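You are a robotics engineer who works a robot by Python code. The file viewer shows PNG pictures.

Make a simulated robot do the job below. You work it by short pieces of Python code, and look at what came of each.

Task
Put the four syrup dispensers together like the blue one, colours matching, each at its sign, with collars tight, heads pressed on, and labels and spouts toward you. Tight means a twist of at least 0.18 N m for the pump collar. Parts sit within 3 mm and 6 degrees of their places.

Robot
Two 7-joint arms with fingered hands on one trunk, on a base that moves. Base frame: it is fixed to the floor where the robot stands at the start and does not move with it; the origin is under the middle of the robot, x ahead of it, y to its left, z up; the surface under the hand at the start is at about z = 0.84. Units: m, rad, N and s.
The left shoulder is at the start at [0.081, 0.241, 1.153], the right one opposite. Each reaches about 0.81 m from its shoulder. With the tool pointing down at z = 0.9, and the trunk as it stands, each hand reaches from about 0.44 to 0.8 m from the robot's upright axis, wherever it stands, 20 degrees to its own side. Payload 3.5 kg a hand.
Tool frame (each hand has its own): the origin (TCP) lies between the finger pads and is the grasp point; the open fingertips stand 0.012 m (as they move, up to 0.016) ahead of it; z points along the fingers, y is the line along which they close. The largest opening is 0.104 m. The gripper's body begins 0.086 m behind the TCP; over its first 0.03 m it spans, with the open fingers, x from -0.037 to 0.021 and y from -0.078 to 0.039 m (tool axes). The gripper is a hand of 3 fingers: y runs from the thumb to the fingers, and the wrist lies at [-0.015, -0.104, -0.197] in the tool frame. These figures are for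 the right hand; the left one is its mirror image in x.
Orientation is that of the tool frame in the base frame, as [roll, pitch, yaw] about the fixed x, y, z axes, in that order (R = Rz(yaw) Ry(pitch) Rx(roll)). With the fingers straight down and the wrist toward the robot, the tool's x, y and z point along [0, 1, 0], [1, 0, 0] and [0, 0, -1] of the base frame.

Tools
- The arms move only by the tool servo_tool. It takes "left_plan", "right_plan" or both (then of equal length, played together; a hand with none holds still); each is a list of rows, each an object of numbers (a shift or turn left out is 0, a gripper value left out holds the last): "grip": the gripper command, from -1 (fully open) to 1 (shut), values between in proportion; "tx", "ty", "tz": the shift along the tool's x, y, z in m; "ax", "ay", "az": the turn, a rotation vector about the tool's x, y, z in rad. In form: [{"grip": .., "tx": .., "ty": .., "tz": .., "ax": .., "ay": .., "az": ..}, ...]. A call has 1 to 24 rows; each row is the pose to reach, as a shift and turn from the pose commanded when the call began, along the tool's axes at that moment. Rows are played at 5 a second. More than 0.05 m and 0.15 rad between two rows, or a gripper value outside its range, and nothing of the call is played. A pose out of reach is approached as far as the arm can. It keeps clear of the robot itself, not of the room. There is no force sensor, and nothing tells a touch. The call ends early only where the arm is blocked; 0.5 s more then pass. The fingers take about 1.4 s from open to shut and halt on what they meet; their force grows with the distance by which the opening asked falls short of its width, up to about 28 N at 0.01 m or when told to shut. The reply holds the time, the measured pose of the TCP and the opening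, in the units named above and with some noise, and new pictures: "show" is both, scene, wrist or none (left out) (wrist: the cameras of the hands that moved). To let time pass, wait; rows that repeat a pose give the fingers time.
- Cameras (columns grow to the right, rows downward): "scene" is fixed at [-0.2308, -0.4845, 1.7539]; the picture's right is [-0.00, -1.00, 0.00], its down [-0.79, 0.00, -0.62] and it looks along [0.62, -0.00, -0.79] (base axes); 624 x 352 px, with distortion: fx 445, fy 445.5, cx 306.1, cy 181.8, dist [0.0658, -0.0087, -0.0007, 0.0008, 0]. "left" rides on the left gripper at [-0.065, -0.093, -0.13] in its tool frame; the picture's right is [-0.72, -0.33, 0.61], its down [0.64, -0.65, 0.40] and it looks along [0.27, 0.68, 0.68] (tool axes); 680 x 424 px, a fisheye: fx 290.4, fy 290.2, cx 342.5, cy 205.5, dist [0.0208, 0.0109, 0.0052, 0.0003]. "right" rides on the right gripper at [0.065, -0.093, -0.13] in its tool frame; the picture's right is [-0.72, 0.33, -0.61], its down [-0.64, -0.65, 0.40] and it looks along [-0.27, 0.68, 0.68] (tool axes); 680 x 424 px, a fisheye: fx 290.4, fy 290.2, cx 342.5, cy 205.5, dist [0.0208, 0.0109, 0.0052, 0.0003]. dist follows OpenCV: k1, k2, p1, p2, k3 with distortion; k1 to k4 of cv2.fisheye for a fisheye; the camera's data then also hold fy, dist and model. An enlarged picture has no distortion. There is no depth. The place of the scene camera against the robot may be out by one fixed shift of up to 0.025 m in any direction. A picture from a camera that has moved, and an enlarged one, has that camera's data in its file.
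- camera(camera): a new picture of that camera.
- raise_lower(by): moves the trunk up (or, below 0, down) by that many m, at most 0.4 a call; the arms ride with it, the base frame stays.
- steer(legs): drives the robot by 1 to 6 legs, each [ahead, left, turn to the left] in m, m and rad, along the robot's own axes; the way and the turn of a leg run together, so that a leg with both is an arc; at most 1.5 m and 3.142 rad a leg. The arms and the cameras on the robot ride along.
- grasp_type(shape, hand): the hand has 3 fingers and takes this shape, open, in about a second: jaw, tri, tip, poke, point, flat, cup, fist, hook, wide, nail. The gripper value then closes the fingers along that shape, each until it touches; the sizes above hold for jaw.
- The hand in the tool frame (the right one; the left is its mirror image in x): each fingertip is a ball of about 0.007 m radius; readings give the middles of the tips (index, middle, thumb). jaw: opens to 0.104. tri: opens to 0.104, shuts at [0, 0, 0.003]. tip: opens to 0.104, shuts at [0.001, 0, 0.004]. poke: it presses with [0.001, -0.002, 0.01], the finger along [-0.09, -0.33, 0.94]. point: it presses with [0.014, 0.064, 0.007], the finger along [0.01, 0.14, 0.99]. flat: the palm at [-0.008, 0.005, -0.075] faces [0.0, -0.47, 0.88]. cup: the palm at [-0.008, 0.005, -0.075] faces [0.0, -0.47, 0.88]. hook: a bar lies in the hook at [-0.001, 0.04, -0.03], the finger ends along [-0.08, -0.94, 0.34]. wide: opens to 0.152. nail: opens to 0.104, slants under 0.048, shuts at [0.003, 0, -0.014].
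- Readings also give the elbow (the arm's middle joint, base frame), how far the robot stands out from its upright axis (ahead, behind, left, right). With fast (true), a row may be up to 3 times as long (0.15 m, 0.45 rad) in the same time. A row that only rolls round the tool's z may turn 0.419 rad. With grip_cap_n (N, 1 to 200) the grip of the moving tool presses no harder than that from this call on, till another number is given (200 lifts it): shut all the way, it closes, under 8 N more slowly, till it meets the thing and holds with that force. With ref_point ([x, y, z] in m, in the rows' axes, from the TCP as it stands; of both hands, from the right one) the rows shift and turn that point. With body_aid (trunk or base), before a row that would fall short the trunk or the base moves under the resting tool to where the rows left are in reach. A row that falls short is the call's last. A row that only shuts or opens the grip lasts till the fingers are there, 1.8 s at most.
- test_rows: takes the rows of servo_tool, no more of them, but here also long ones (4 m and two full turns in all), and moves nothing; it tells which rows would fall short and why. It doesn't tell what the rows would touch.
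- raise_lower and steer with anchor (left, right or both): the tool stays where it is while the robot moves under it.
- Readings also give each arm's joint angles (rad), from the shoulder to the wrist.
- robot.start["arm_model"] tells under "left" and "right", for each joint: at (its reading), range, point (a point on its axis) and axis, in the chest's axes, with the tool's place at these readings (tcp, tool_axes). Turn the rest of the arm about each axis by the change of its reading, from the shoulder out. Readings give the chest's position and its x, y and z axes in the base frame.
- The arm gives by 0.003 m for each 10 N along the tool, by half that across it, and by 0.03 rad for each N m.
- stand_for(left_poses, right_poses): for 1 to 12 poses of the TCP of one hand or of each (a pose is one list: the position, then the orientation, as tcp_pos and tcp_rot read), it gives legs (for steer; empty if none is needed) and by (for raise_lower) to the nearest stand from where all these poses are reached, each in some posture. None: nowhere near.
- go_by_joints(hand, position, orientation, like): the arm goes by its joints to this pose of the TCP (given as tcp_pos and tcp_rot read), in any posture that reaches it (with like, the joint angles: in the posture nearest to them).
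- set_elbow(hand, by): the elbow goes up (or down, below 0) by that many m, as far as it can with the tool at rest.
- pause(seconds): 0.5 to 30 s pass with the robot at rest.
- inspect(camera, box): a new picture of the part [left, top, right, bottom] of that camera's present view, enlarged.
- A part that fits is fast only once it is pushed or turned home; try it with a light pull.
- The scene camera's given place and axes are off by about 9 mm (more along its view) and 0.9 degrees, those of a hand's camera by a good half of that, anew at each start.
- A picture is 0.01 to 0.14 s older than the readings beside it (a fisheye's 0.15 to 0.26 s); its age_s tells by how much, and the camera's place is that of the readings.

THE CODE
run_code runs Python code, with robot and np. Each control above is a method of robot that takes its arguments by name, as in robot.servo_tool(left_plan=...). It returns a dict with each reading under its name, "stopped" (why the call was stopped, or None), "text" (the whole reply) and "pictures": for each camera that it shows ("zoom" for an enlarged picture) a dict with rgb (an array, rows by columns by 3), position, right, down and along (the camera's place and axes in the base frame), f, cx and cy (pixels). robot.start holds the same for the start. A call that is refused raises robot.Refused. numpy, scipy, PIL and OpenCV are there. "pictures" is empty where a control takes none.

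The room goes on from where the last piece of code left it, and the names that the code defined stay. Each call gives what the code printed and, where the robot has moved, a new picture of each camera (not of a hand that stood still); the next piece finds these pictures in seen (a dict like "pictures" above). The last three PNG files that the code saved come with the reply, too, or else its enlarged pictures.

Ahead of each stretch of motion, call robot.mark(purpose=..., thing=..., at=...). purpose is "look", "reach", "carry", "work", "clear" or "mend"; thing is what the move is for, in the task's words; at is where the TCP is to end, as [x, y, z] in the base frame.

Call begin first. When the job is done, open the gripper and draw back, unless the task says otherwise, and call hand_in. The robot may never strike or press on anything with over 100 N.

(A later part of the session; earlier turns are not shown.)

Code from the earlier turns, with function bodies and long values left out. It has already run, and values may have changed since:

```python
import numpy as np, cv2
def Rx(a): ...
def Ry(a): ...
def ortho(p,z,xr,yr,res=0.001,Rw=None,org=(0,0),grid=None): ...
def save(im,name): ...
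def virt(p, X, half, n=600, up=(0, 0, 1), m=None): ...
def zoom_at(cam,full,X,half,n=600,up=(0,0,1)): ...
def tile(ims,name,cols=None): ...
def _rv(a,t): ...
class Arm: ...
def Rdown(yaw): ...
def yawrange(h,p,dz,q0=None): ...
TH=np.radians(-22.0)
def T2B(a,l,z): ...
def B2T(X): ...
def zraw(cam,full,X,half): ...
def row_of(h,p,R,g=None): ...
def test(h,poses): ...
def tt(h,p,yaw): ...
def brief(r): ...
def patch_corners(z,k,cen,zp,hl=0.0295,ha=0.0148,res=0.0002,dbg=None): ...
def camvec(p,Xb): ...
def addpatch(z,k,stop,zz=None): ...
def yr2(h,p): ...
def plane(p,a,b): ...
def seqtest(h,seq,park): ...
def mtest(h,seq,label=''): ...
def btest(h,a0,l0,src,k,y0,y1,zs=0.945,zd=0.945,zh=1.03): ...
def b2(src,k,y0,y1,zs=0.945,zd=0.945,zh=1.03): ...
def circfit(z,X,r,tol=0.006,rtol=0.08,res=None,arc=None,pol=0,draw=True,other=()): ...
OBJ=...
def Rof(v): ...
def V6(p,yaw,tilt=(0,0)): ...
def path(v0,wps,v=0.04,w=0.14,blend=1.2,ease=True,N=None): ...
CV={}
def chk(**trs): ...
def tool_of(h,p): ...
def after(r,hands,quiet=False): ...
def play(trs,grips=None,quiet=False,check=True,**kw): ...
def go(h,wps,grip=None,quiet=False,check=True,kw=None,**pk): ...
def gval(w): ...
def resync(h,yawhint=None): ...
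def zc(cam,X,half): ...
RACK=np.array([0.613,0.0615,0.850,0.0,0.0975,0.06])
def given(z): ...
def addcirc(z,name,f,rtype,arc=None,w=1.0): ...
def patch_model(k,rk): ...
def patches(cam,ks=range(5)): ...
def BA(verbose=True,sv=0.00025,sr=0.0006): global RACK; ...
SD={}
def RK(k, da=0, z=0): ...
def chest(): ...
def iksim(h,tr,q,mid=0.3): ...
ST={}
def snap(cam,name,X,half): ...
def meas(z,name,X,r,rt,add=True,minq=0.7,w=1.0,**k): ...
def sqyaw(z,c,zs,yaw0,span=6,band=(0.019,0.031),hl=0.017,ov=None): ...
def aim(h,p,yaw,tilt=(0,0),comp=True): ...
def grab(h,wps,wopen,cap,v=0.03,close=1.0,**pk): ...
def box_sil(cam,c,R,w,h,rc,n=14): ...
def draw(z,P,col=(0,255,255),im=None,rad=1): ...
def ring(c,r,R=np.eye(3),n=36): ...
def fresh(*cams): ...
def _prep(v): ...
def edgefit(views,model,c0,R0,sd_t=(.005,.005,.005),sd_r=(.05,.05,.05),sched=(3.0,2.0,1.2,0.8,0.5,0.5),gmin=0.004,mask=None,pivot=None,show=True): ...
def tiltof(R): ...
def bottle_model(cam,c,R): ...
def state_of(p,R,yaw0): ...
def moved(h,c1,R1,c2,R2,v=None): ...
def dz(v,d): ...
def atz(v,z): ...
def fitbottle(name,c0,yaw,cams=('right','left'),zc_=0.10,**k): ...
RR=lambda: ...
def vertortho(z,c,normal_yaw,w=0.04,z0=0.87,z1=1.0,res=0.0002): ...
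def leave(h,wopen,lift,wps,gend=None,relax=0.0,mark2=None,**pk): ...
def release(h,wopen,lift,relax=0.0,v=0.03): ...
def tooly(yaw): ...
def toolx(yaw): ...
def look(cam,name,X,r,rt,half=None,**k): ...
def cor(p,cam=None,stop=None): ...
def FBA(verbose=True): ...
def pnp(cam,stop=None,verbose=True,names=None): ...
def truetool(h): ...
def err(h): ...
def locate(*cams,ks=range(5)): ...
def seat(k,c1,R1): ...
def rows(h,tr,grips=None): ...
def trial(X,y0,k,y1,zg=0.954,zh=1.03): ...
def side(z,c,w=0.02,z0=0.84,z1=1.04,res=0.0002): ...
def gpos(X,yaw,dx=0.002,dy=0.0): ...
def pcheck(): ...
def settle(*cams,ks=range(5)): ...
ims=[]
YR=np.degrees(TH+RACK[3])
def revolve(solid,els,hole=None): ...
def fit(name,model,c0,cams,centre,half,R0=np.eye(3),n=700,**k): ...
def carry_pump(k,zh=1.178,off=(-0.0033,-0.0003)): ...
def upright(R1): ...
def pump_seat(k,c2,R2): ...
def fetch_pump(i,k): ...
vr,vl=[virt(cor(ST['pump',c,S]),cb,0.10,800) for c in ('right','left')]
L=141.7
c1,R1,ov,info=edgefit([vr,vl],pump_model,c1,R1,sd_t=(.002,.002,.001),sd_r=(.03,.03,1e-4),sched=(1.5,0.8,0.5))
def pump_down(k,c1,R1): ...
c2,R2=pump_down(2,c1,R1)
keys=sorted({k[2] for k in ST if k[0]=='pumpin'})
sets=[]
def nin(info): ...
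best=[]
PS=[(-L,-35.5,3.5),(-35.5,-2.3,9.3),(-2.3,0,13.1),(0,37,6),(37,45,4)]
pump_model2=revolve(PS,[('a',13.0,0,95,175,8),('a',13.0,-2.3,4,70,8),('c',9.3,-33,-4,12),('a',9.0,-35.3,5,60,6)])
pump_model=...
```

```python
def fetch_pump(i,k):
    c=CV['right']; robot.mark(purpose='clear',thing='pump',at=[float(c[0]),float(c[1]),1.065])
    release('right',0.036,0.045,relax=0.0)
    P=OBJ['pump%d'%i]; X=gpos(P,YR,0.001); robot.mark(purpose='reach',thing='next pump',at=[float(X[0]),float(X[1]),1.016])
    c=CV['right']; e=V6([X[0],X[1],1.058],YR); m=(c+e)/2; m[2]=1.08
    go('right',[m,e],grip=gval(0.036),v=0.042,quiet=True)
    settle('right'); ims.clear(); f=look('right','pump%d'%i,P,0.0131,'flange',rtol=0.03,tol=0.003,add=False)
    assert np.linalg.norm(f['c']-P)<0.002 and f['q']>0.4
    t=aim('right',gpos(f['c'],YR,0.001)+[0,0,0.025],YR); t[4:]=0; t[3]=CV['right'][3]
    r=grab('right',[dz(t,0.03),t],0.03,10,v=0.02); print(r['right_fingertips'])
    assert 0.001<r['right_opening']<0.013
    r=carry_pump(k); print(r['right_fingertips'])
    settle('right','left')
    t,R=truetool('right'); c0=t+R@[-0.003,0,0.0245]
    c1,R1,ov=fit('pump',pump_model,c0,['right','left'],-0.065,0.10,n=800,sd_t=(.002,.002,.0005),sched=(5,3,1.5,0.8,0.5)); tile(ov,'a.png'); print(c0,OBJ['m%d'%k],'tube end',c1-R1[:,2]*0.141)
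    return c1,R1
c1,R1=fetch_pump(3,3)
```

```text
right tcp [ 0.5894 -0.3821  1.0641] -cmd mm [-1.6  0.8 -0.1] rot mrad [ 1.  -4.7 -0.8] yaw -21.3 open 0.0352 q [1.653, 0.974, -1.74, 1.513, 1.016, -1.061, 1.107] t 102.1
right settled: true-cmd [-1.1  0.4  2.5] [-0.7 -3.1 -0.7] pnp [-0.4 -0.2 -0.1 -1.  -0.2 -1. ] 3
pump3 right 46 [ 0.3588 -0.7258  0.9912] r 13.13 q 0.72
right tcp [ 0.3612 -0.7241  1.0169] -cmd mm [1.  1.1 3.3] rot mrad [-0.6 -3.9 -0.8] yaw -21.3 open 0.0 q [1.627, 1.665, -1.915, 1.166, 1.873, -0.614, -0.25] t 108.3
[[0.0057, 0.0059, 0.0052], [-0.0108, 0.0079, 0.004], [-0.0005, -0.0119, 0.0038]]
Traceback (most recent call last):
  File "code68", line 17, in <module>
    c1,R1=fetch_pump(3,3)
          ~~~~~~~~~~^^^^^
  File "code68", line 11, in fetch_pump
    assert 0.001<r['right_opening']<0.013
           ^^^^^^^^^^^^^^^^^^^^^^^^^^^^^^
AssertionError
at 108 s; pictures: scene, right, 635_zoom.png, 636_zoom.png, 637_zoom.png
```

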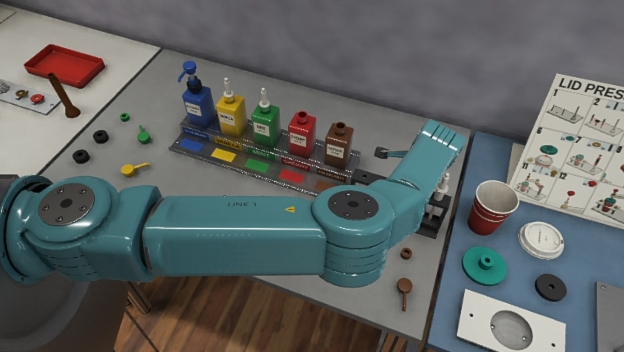

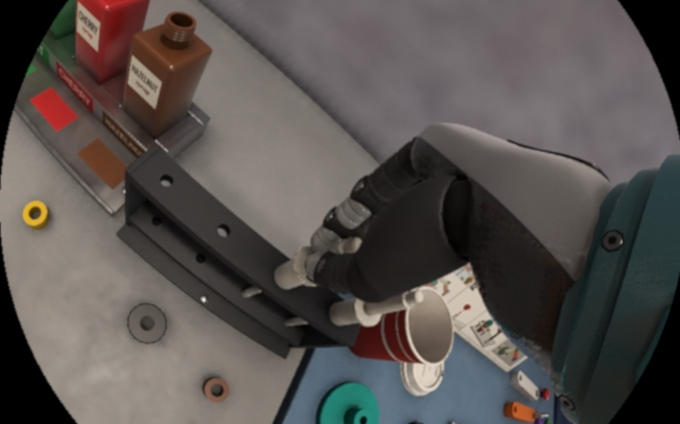

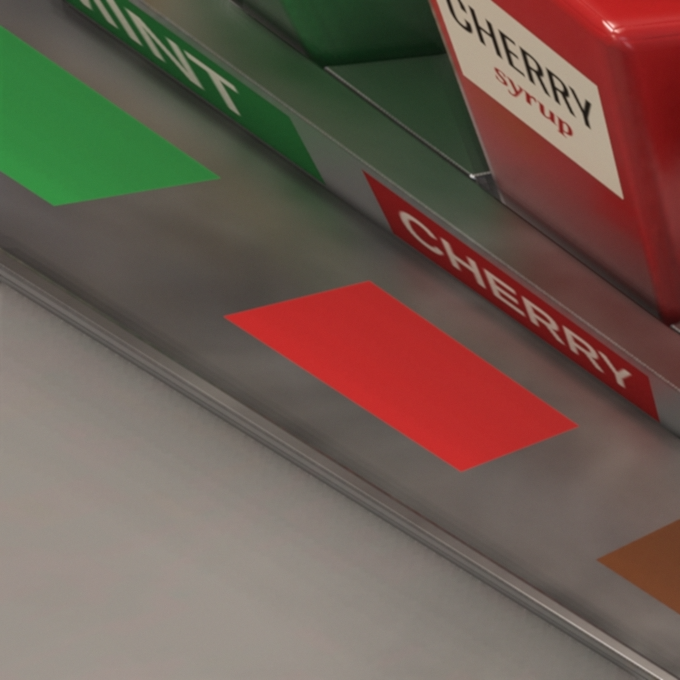

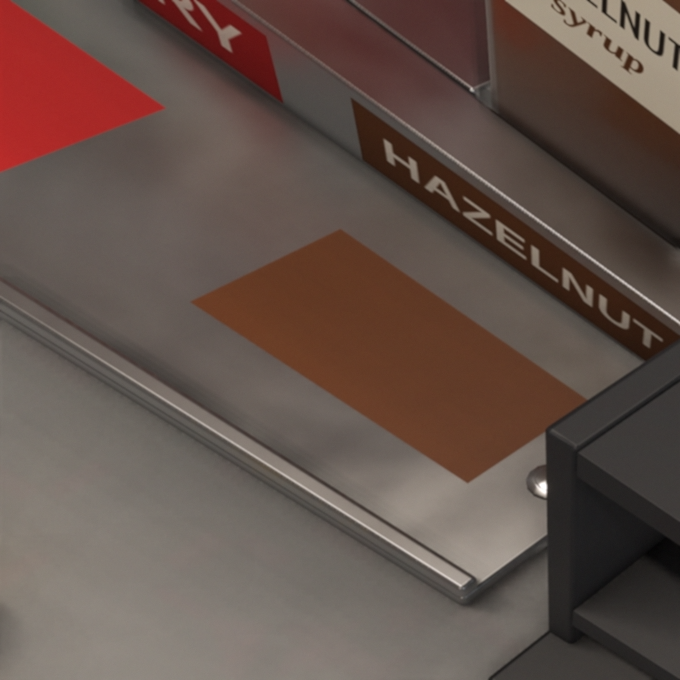

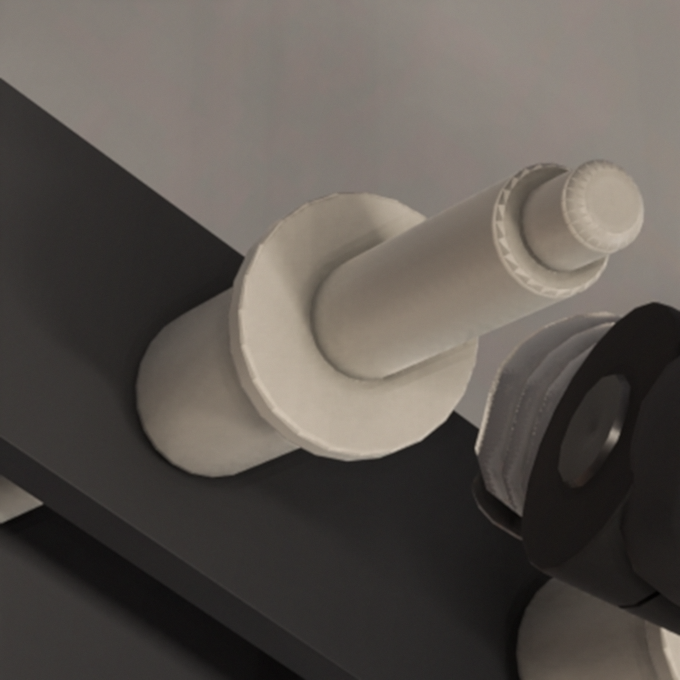

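```python
fresh('right'); c1,R1,ov=fit('pump',pump_model2,OBJ['pump3'],['right'],-0.01,0.045,sd_t=(.002,.002,.0003),sched=(2,1.2,0.8,0.5)); save(ov[0],'b.png')
t,R=truetool('right'); inh=R.T@(c1-t); print('in tool',inh)
assert abs(inh[0]+0.003)<0.003 and abs(inh[1])<0.003
def hover_pump(k,dzf):
    r=carry_pump(k); print(r['right_fingertips'])
    settle('right','left')
    t,R=truetool('right'); c0=t+R@[-0.003,0,dzf]
    c1,R1,ov=fit('pump',pump_model,c0,['right','left'],-0.065,0.10,n=800,sd_t=(.002,.002,.0005),sched=(5,3,1.5,0.8,0.5)); tile(ov,'a.png'); print(c0,OBJ['m%d'%k],'tube end',c1-R1[:,2]*0.141)
    return c1,R1
c1,R1=hover_pump(3,0.0255)
```

```text
pump [ 0.3603 -0.7263  0.9913] tilt [18.8  7.3] inliers [(46, 52)] sd [0.13 0.17 0.29 3.61 3.83 0.1 ]
in tool [-0.0024 -0.0001  0.0256]
16
right tcp [ 0.5538 -0.4791  1.1784] -cmd mm [-0.3 -1.9  0.4] rot mrad [ 0.2 -2.1 -3.2] yaw -21.3 open 0.0017 q [1.74, 1.18, -1.492, 1.48, 1.187, -1.248, 0.709] t 111.9
[[0.0052, 0.0041, 0.0039], [-0.0108, 0.0079, 0.004], [0.0011, -0.0099, 0.0034]]
right settled: true-cmd [ 0.3 -1.9  0.2] [ 0.7 -5.1 -0.3] pnp [-0.2 -0.1  0.4  2.5 -0.  -0.6] 4
left settled: true-cmd [-1.4  0.   0.7] [ 0.1 -0.8 -1.5] pnp [-0.1 -0.  -0.  -0.2 -0.1 -0.6] 5
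pump [ 0.5537 -0.4831  1.1531] tilt [26.6 65.6] inliers [(35, 92), (57, 100)] sd [0.09 0.13 0.17 0.91 0.92 0.1 ]
[ 0.5534 -0.4818  1.1527] [ 0.5526 -0.4801  0.9958] tube end [ 0.5445 -0.4793  1.0125]
at 112 s; pictures: scene, right, b.png, a.png
```

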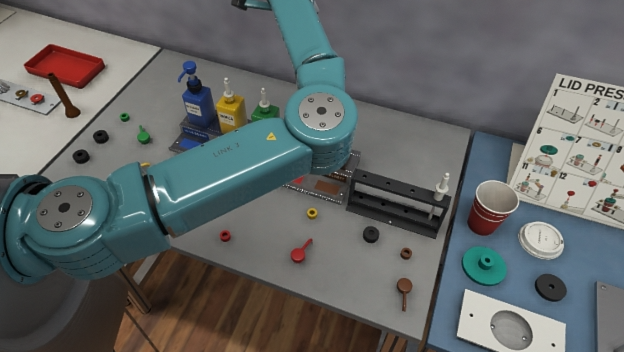

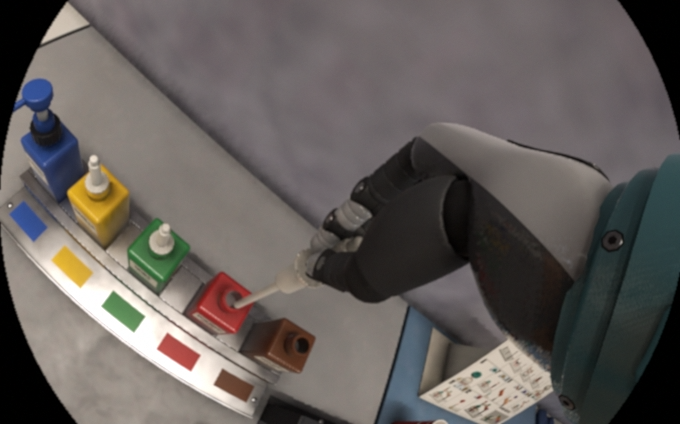

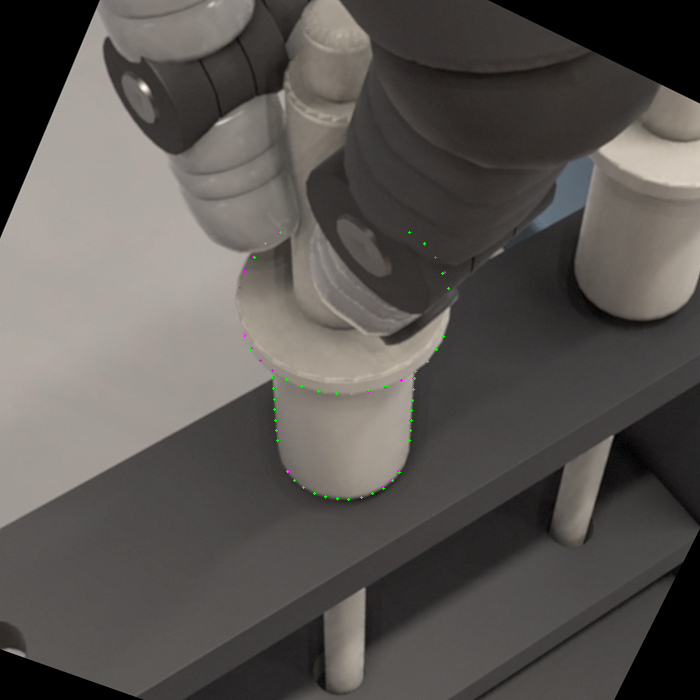

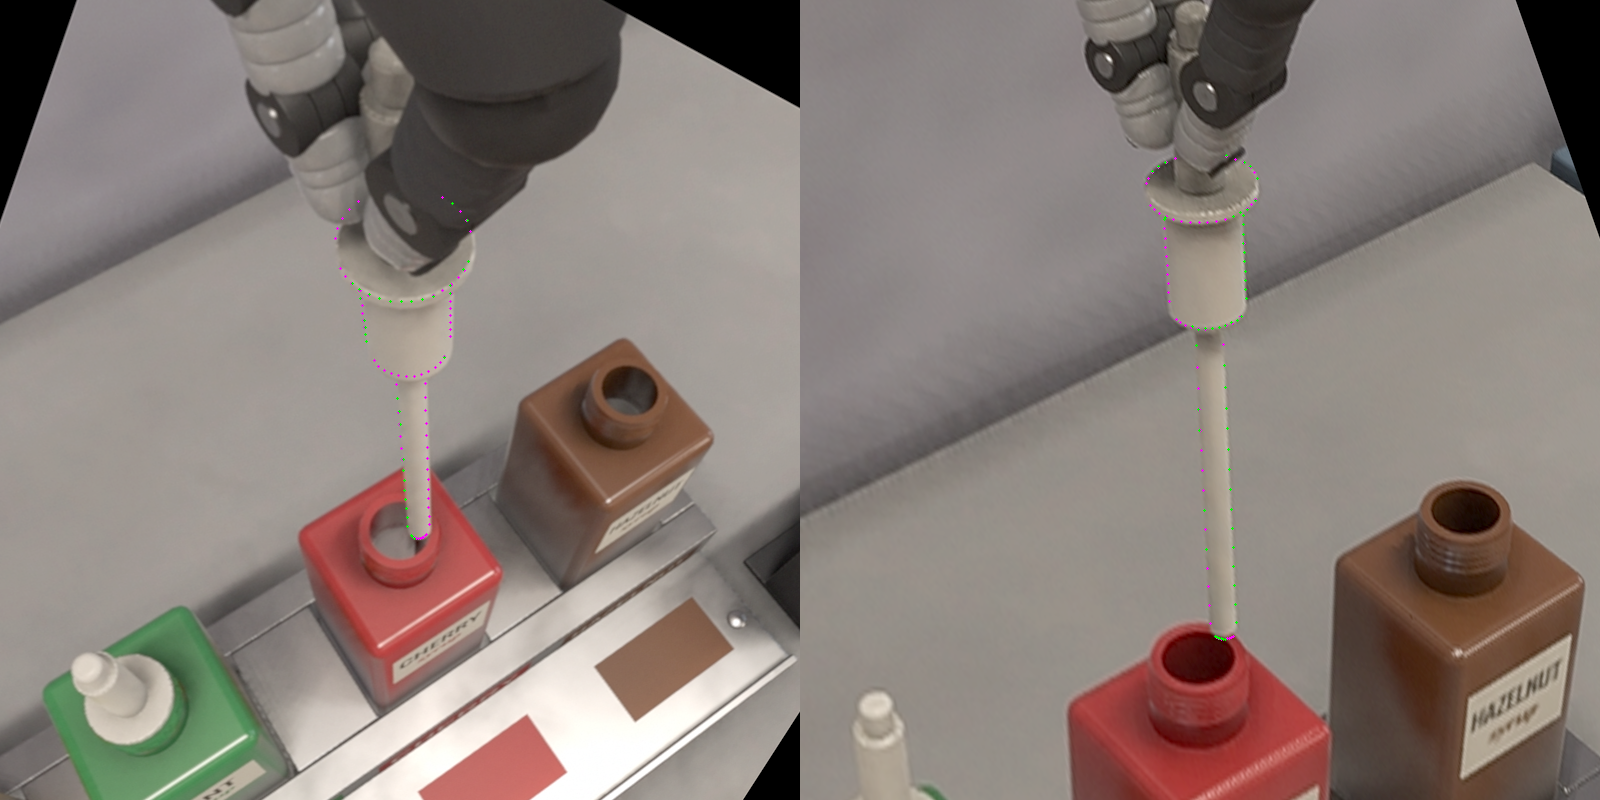

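```python
def pump_down(k,c1,R1):
    M=OBJ['m%d'%k]; t2=moved('right',c1,R1,M+[0,0,0.043],upright(R1)); print(np.round((t2-CV['right'])*1e3,1))
    zin=truetool('right')[0][2]-c1[2]
    r=go('right',[atz(t2,CV['right'][2]-0.008),t2],v=0.024,blend=0.4,w=0.04); print(r['right_fingertips'])
    settle('right','left'); zf=truetool('right')[0][2]-zin
    c2,R2,ov=fit('pumpin',pump_model2,[M[0],M[1],zf],['right','left'],-0.025,0.045,n=700,sd_t=(.002,.002,.0004),sd_r=(.007,.007,1e-4),sched=(2.5,1.5,0.8,0.5)); tile(ov,'b.png'); print('zf',zf,'mouth',M,'body bottom off',np.round((c2-R2[:,2]*0.0355-M)*1e3,1))
    return c2,R2
c2,R2=pump_down(3,c1,R1)
```

```text
[  -2.7    3.6 -114.4    0.   -26.6  -65.6]
right tcp [ 0.5506 -0.4749  1.0649] -cmd mm [-0.8 -1.3  1.3] rot mrad [ 1.9  2.9 -0.8] yaw -21.3 open 0.0006 q [1.557, 1.234, -1.637, 1.593, 0.97, -0.948, 0.96] t 114.3
[[0.0052, 0.0041, 0.0039], [-0.0108, 0.0079, 0.004], [0.0004, -0.0102, 0.0026]]
right settled: true-cmd [-0.1 -0.8  0.7] [ 2.1  1.1 -0.3] pnp [-0.8 -0.1  0.7  1.6  0.3  0.3] 4
left settled: true-cmd [-1.4 -0.   0.6] [ 0.1 -0.6 -1.6] pnp [-0.1 -0.  -0.1 -0.1 -0.  -0.5] 5
pumpin [ 0.5521 -0.4786  1.0393] tilt [ 5.5 -1.6] inliers [(36, 54), (35, 58)] sd [0.14 0.21 0.26 3.45 2.85 0.1 ]
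zf 1.0392401873729404 mouth [ 0.5526 -0.4801  0.9958] body bottom off [-0.4  1.8  8. ]
at 115 s; pictures: scene, right, b.png
```

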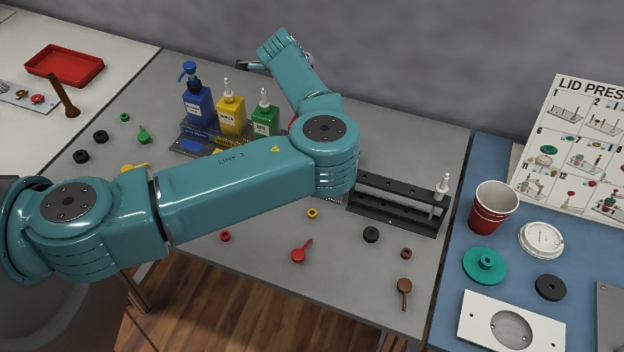

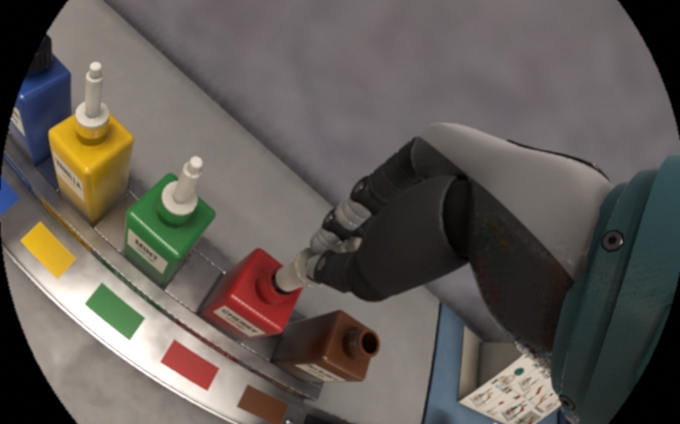

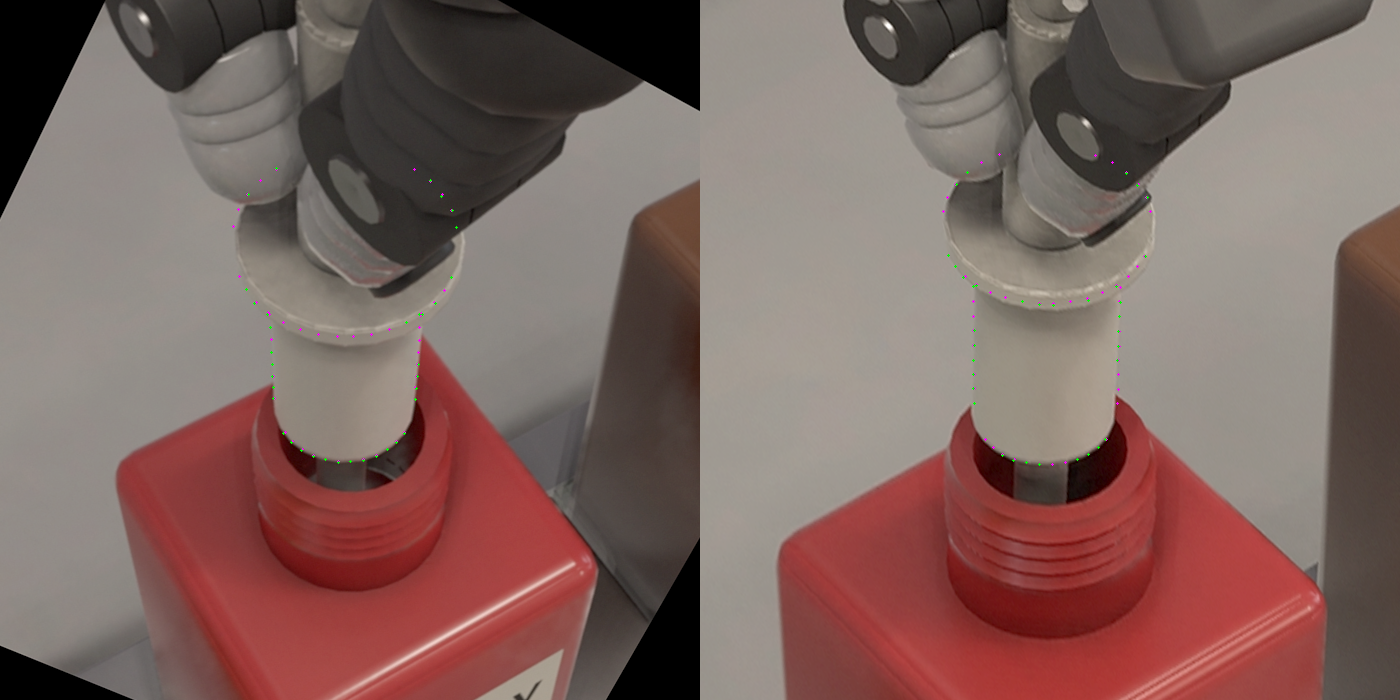

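```python
pump_seat(3,c2+(np.array([0,0,1])-R2[:,2])*0.0355,np.eye(3))
```

```text
[  0.4  -1.8 -42.3   0.    0.   -0. ]
right tcp [ 0.5512 -0.4759  1.0236] -cmd mm [-0.7 -0.6  2.3] rot mrad [ 2.3  0.9 -0.2] yaw -21.3 open 0.0006 q [1.466, 1.21, -1.653, 1.55, 0.904, -0.855, 1.019] t 116.6
[[0.0052, 0.0041, 0.0039], [-0.0108, 0.0079, 0.004], [0.0004, -0.0102, 0.0026]]
right settled: true-cmd [ 0.  -0.7  1. ] [ 0.1 -0.2 -0.3] pnp [-1.1  0.   1.4  1.   2.7 -0.2] 4
left settled: true-cmd [-1.4  0.1  0.6] [-0.1 -0.8 -1.5] pnp [-0.1 -0.  -0.1 -0.1 -0.  -0.6] 5
pumpin [ 0.551  -0.4787  0.9994] tilt [ 3.1 -3. ] inliers [(24, 42), (34, 42)] sd [0.21 0.31 0.43 7.38 7.65 0.1 ]
flange over mouth [-1.6  1.5  3.6]
at 117 s; pictures: scene, right, b.png
```

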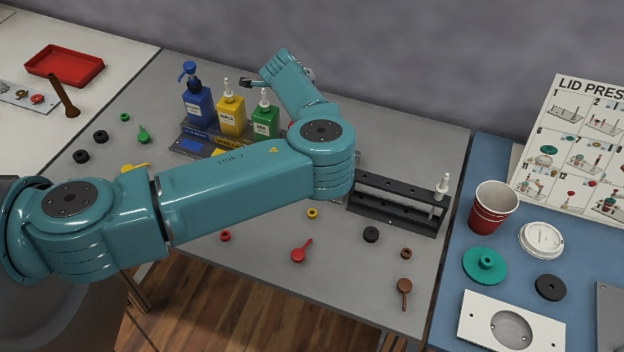

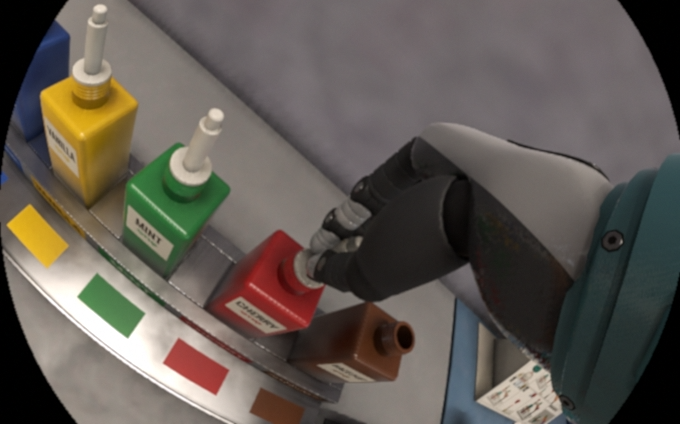

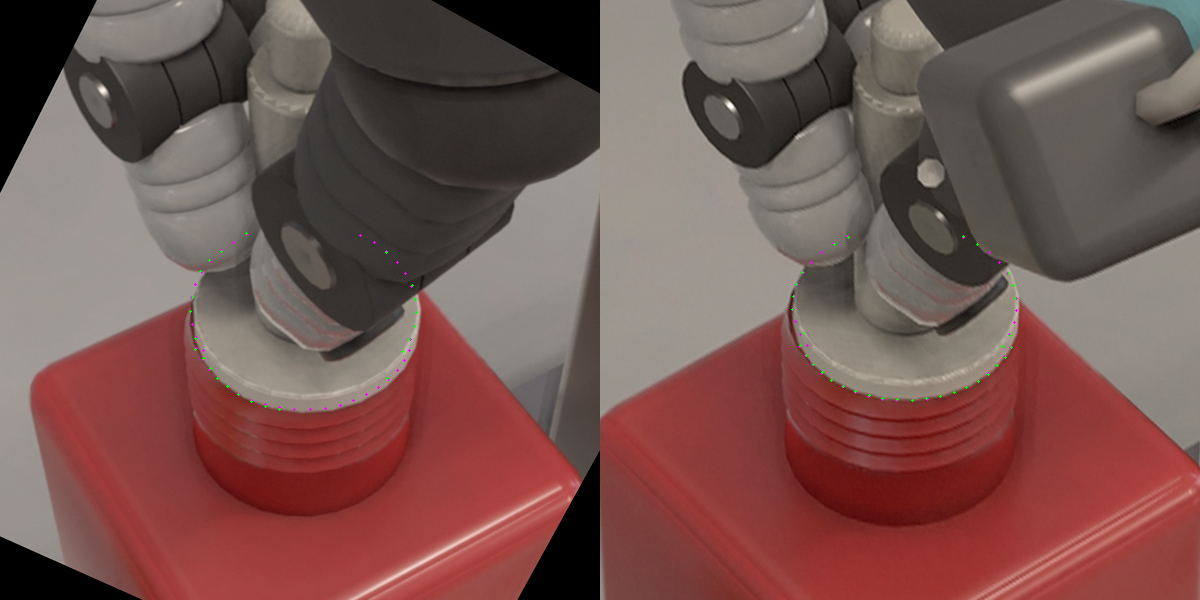

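```python
i,k=4,4
c=CV['right']; robot.mark(purpose='clear',thing='pump',at=[float(c[0]),float(c[1]),1.065])
release('right',0.036,0.045,relax=0.0)
P=OBJ['pump%d'%i]; X=gpos(P,YR,0.0018); robot.mark(purpose='reach',thing='last pump',at=[float(X[0]),float(X[1]),1.016])
c=CV['right']; e=V6([X[0],X[1],1.058],YR); m=(c+e)/2; m[2]=1.08
go('right',[m,e],grip=gval(0.036),v=0.042,quiet=True)
settle('right'); ims.clear(); f=look('right','pump%d'%i,P,0.0131,'flange',rtol=0.03,tol=0.003,add=False)
assert np.linalg.norm(f['c']-P)<0.003 and f['q']>0.4
t=aim('right',gpos(f['c'],YR,0.0018)+[0,0,0.025],YR); t[4:]=0; t[3]=CV['right'][3]
r=grab('right',[dz(t,0.03),t],0.03,10,v=0.02); ft=np.array(r['right_fingertips']); print(ft)
assert ft[1,1]-ft[2,1]>0.0175
c1,R1=hover_pump(4,0.025)
```

```text
right tcp [ 0.5504 -0.4756  1.0678] -cmd mm [-1.4 -0.3  1.6] rot mrad [-3.7 -2.8 -0.7] yaw -21.3 open 0.0338 q [1.553, 1.206, -1.599, 1.532, 1.065, -1.0, 0.867] t 119.8
right settled: true-cmd [-0.3 -0.9  1.4] [-3.4 -3.4 -1. ] pnp [-0.2 -0.2  0.   0.3 -0.1  0. ] 1
pump4 right 56 [ 0.3388 -0.7763  0.9912] r 13.09 q 0.70
right tcp [ 0.3399 -0.776   1.0156] -cmd mm [ 0.1 -2.2  0.7] rot mrad [-4.2 -2.6 -0.4] yaw -21.3 open 0.0029 q [1.335, 1.574, -1.714, 0.84, 2.271, -0.679, -0.649] t 125.9
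[[ 0.0064  0.0039  0.0035]
 [-0.0117  0.01    0.004 ]
 [ 0.0003 -0.0091  0.0018]]
15
right tcp [ 0.5172 -0.5677  1.1803] -cmd mm [-0.3 -0.2  2.3] rot mrad [-3.9 -2.1 -1.6] yaw -21.3 open 0.0024 q [1.602, 1.319, -1.283, 1.372, 1.246, -1.227, 0.429] t 129.4
[[0.0073, 0.0026, 0.0029], [-0.0117, 0.01, 0.004], [0.0003, -0.0079, 0.0017]]
right settled: true-cmd [ 0.2 -0.5  2.6] [-4.  -4.9 -0.6] pnp [ 0.2 -0.3  0.1  1.7  1.   0.4] 2
left settled: true-cmd [-1.4  0.   0.6] [ 0.  -0.7 -1.5] pnp [-0.1 -0.  -0.1 -0.1  0.  -0.5] 5
pump [ 0.5183 -0.5716  1.1557] tilt [41.5 19.9] inliers [(30, 92), (65, 100)] sd [0.07 0.13 0.12 0.87 0.74 0.1 ]
[ 0.5168 -0.5708  1.1556] [ 0.516  -0.5704  0.9958] tube end [ 0.5155 -0.5658  1.0148]
at 130 s; pictures: scene, right, a.png
```

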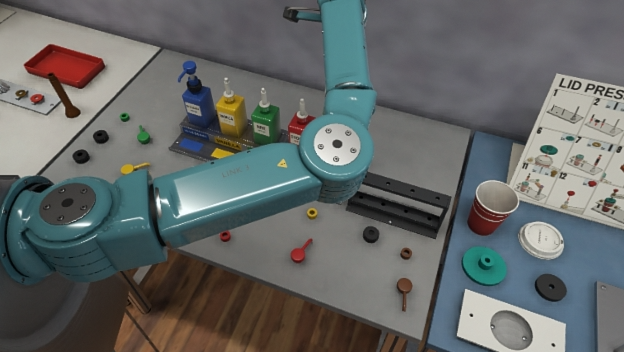

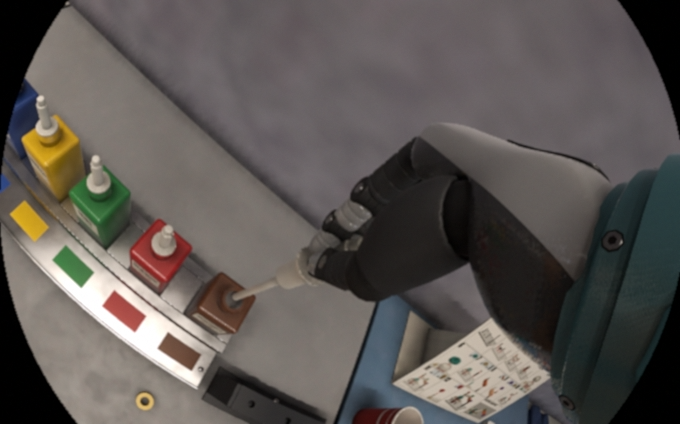

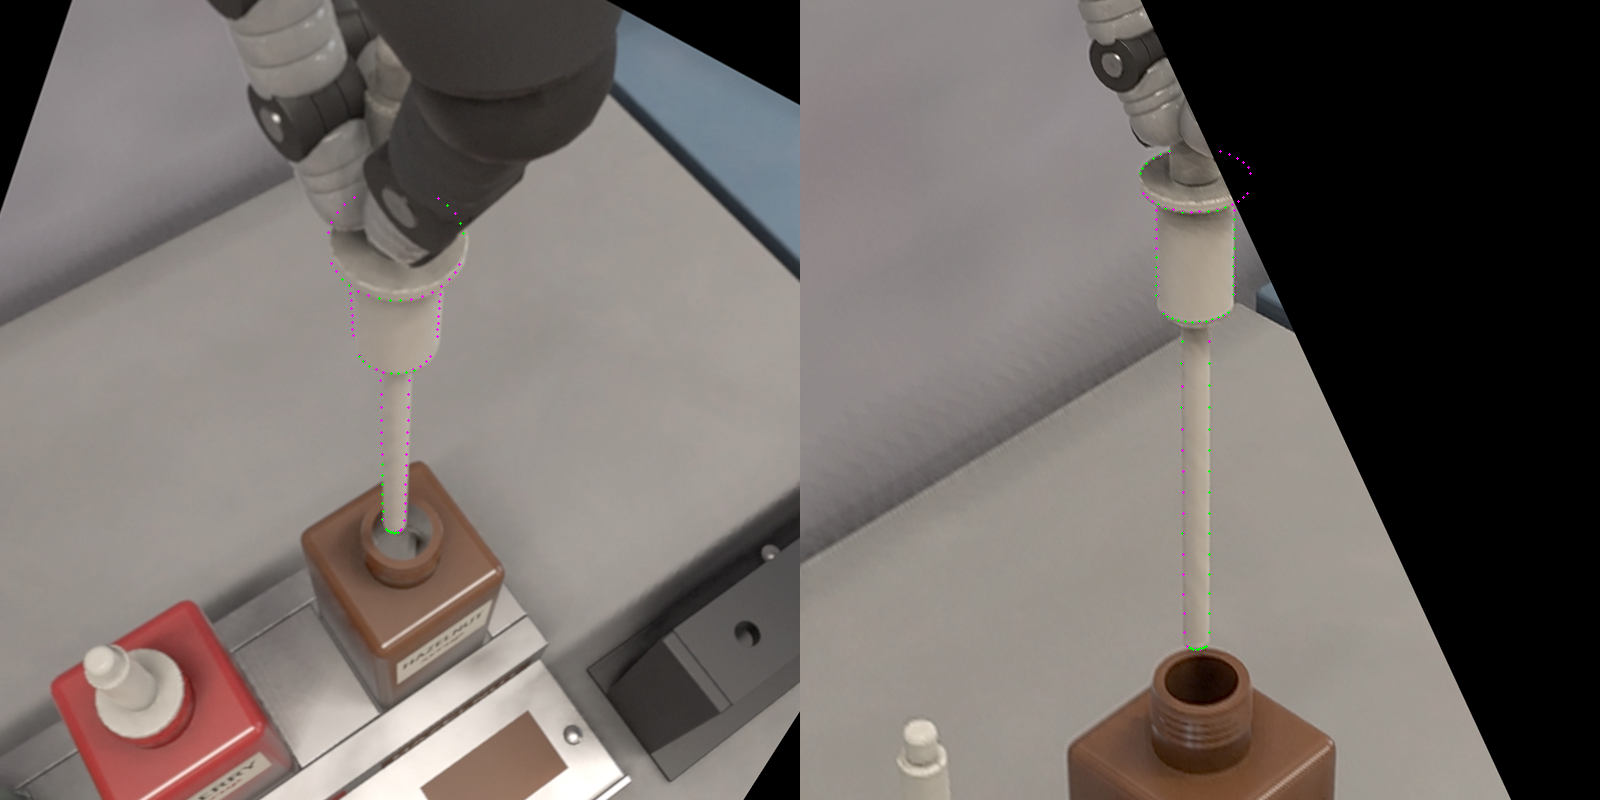

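```python
c2,R2=pump_down(4,c1,R1)
M=OBJ['m4']; mouth_model=revolve([(-22,0,13)],[('a',10.05,0,5,110,14),('c',12.9,-21,-16,4),('a',13,-22,5,70,8)])
cm,Rm,ov=fit('mouth',mouth_model,M,['right','left'],-0.005,0.035,n=600,sd_t=(.001,.001,.0003),sd_r=(.001,.001,1e-4),sched=(1.5,0.8,0.5)); tile(ov,'a.png'); print(cm-M)
```

```text
[  -2.8    2.2 -117.1    0.   -41.5  -19.9]
right tcp [ 0.5142 -0.5654  1.0612] -cmd mm [-0.4 -0.2  0.3] rot mrad [-0.4 -0.3  0.2] yaw -21.3 open 0.0016 q [1.339, 1.367, -1.375, 1.464, 1.122, -0.899, 0.614] t 131.7
[[0.0067, 0.0023, 0.0038], [-0.0117, 0.01, 0.004], [-0.001, -0.0084, 0.0039]]
right settled: true-cmd [-0.7 -0.2  1.5] [-0.3 -0.5 -0.2] pnp [ 0.5 -0.1 -0.6 -0.3 -0.2 -0.1] 1
left settled: true-cmd [-1.3  0.   0.6] [ 0.  -0.7 -1.5] pnp [-0.1 -0.  -0.1 -0.2 -0.1 -0.6] 5
pumpin [ 0.5142 -0.5708  1.037 ] tilt [-1.4  4.4] inliers [(42, 54), (37, 58)] sd [0.09 0.15 0.2  2.88 2.85 0.1 ]
zf 1.0375436524087625 mouth [ 0.516  -0.5704  0.9958] body bottom off [-2.  -0.4  5.7]
mouth [ 0.516  -0.5706  0.9958] tilt [0.1 0.1] inliers [(35, 52), (26, 52)] sd [0.07 0.11 0.17 0.99 0.99 0.1 ]
[-0.     -0.0002 -0.    ]
at 132 s; pictures: scene, right, b.png, a.png
```

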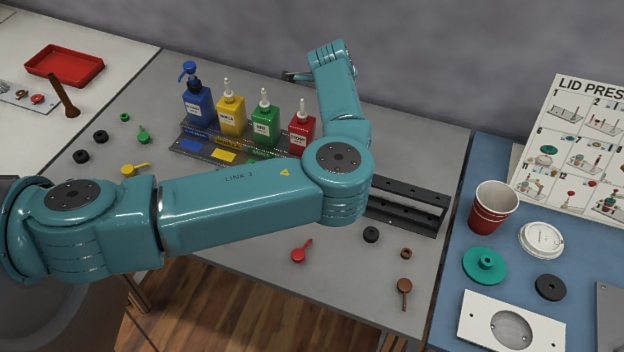

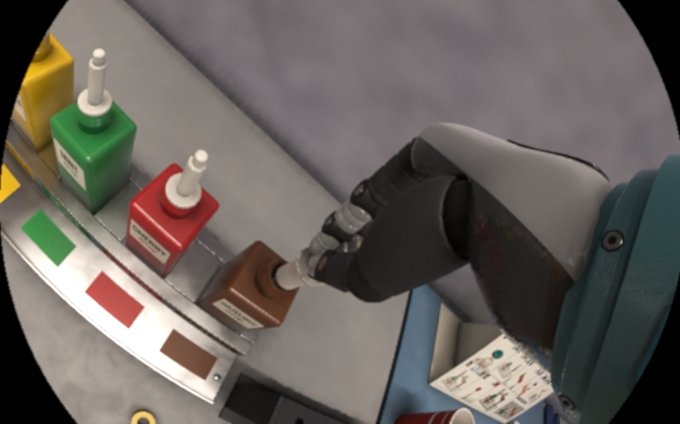

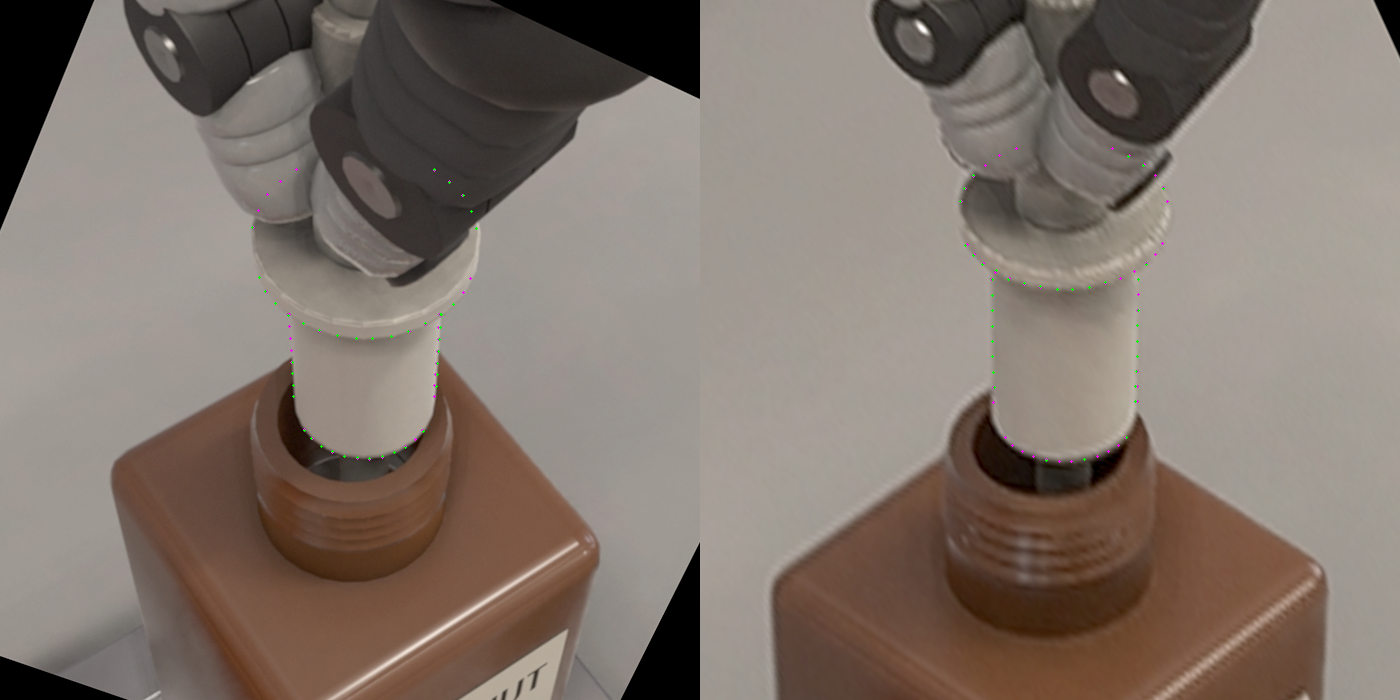

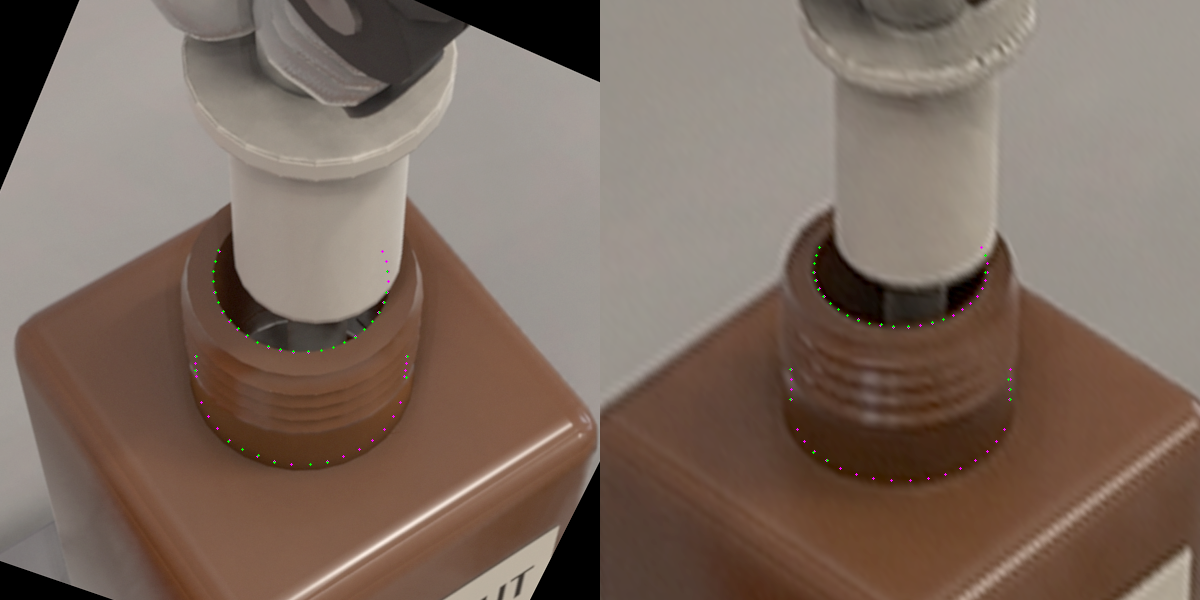

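```python
pump_seat(4,c2+(np.array([0,0,1])-R2[:,2])*0.0355-(cm-M)*[1,1,0],np.eye(3))
```

```text
[  2.    0.2 -40.    0.    0.   -0. ]
right tcp [ 0.517  -0.5648  1.0225] -cmd mm [0.4 0.2 1.6] rot mrad [ 1.3 -1.3  0. ] yaw -21.3 open 0.0016 q [1.262, 1.332, -1.398, 1.419, 1.08, -0.801, 0.661] t 134.3
[[0.0067, 0.0023, 0.0038], [-0.0117, 0.01, 0.004], [-0.001, -0.0084, 0.0039]]
right settled: true-cmd [ 0.1 -0.1  2.1] [ 0.7 -1.3 -0.1] pnp [ 0.6 -0.2 -0.3 -0.2  0.7  0.2] 1
left settled: true-cmd [-1.5  0.1  0.6] [-0.1 -0.7 -1.5] pnp [-0.  -0.  -0.  -0.1  0.  -0.6] 5
pumpin [ 0.5175 -0.571   0.996 ] tilt [1.4 3.7] inliers [(33, 42), (30, 42)] sd [0.11 0.21 0.25 6.36 7.72 0.1 ]
flange over mouth [ 1.5 -0.6  0.2]
at 135 s; pictures: scene, right, b.png
```

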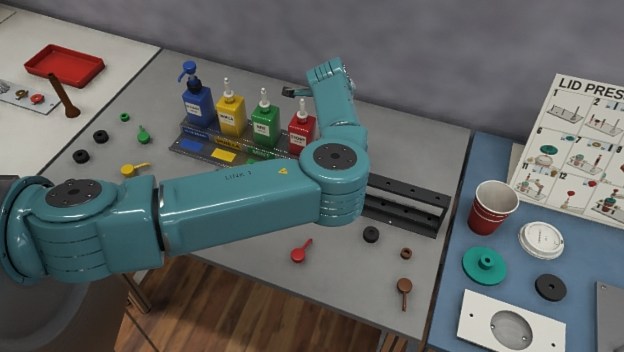

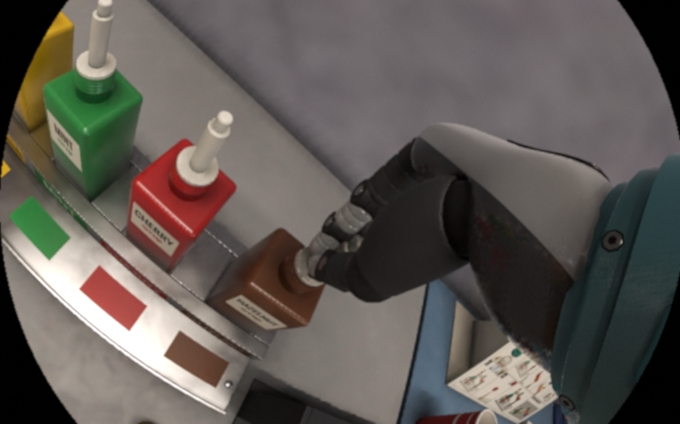

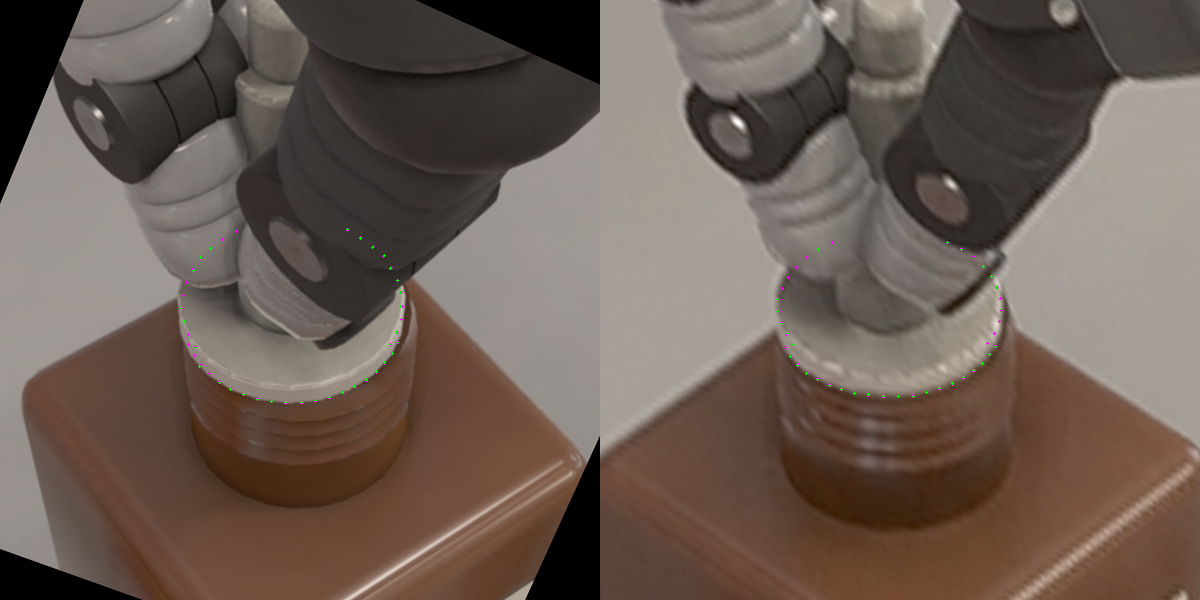

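```python
ims=[]; B=RK(0,0,1.0)
zs=[cor(ST['blue','right',4]),cor(ST['blue','right',5]),cor(ST['blue','scene',18]),snap('left','blue',RK(0,0,1.02),0.05)]
for z in zs: meas(z,'sl_blue',RK(0,0,1.0135),0.012,'sl_out',rtol=0.04,tol=0.003,arc=(100,260),minq=0.5,w=0.7)
FBA(); print(OBJ['sl_blue'],SD['sl_blue'],RK(0)); YR=np.degrees(TH+RACK[3])
tile(ims,'a.png'); tile([side(cor(z),OBJ['sl_blue'],0.025,0.96,1.08,0.00013) for z in zs],'b.png')
```

```text
sl_blue right 4 [ 0.6604 -0.2051  1.0135] r 12.30 q 0.80
sl_blue right 5 [ 0.6611 -0.2051  1.0135] r 12.27 q 0.97
sl_blue scene 18 [ 0.6609 -0.2045  1.0135] r 12.08 q 0.70
sl_blue left 63 [ 0.6604 -0.2055  1.0135] r 12.24 q 0.60
left [ 2.8 -0.6 -3.4 -6.2  3.9 -4. ] sd [0.7 0.6 0.6 1.  0.7 0.9]
right [  4.5   4.2   3.8 -10.   -5.2  -8.3] sd [0.4 0.4 0.4 0.9 0.8 0.8]
scene [ 8.8  1.4  7.1 -9.9 -3.1 -4.8] sd [1.1 1.  1.  1.  1.  0.8]
rack [0.6122 0.0555 0.846  0.0126 0.0981 0.0599] sd [0.5 0.5 0.1] rms mm [0.08 0.08] view corr max [ 1.2  1.   1.3 10.5  7.1 12.7] rad {'col_in': 6.68, 'flange': 13.14, 'neck': 10.04, 'sl_in': 6.51, 'sl_out': 11.97}
[ 0.6585 -0.2052  1.015 ] [0.0007 0.0005 0.0005] [ 0.6583 -0.2051  0.    ]
at 135 s; pictures: a.png, b.png
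```

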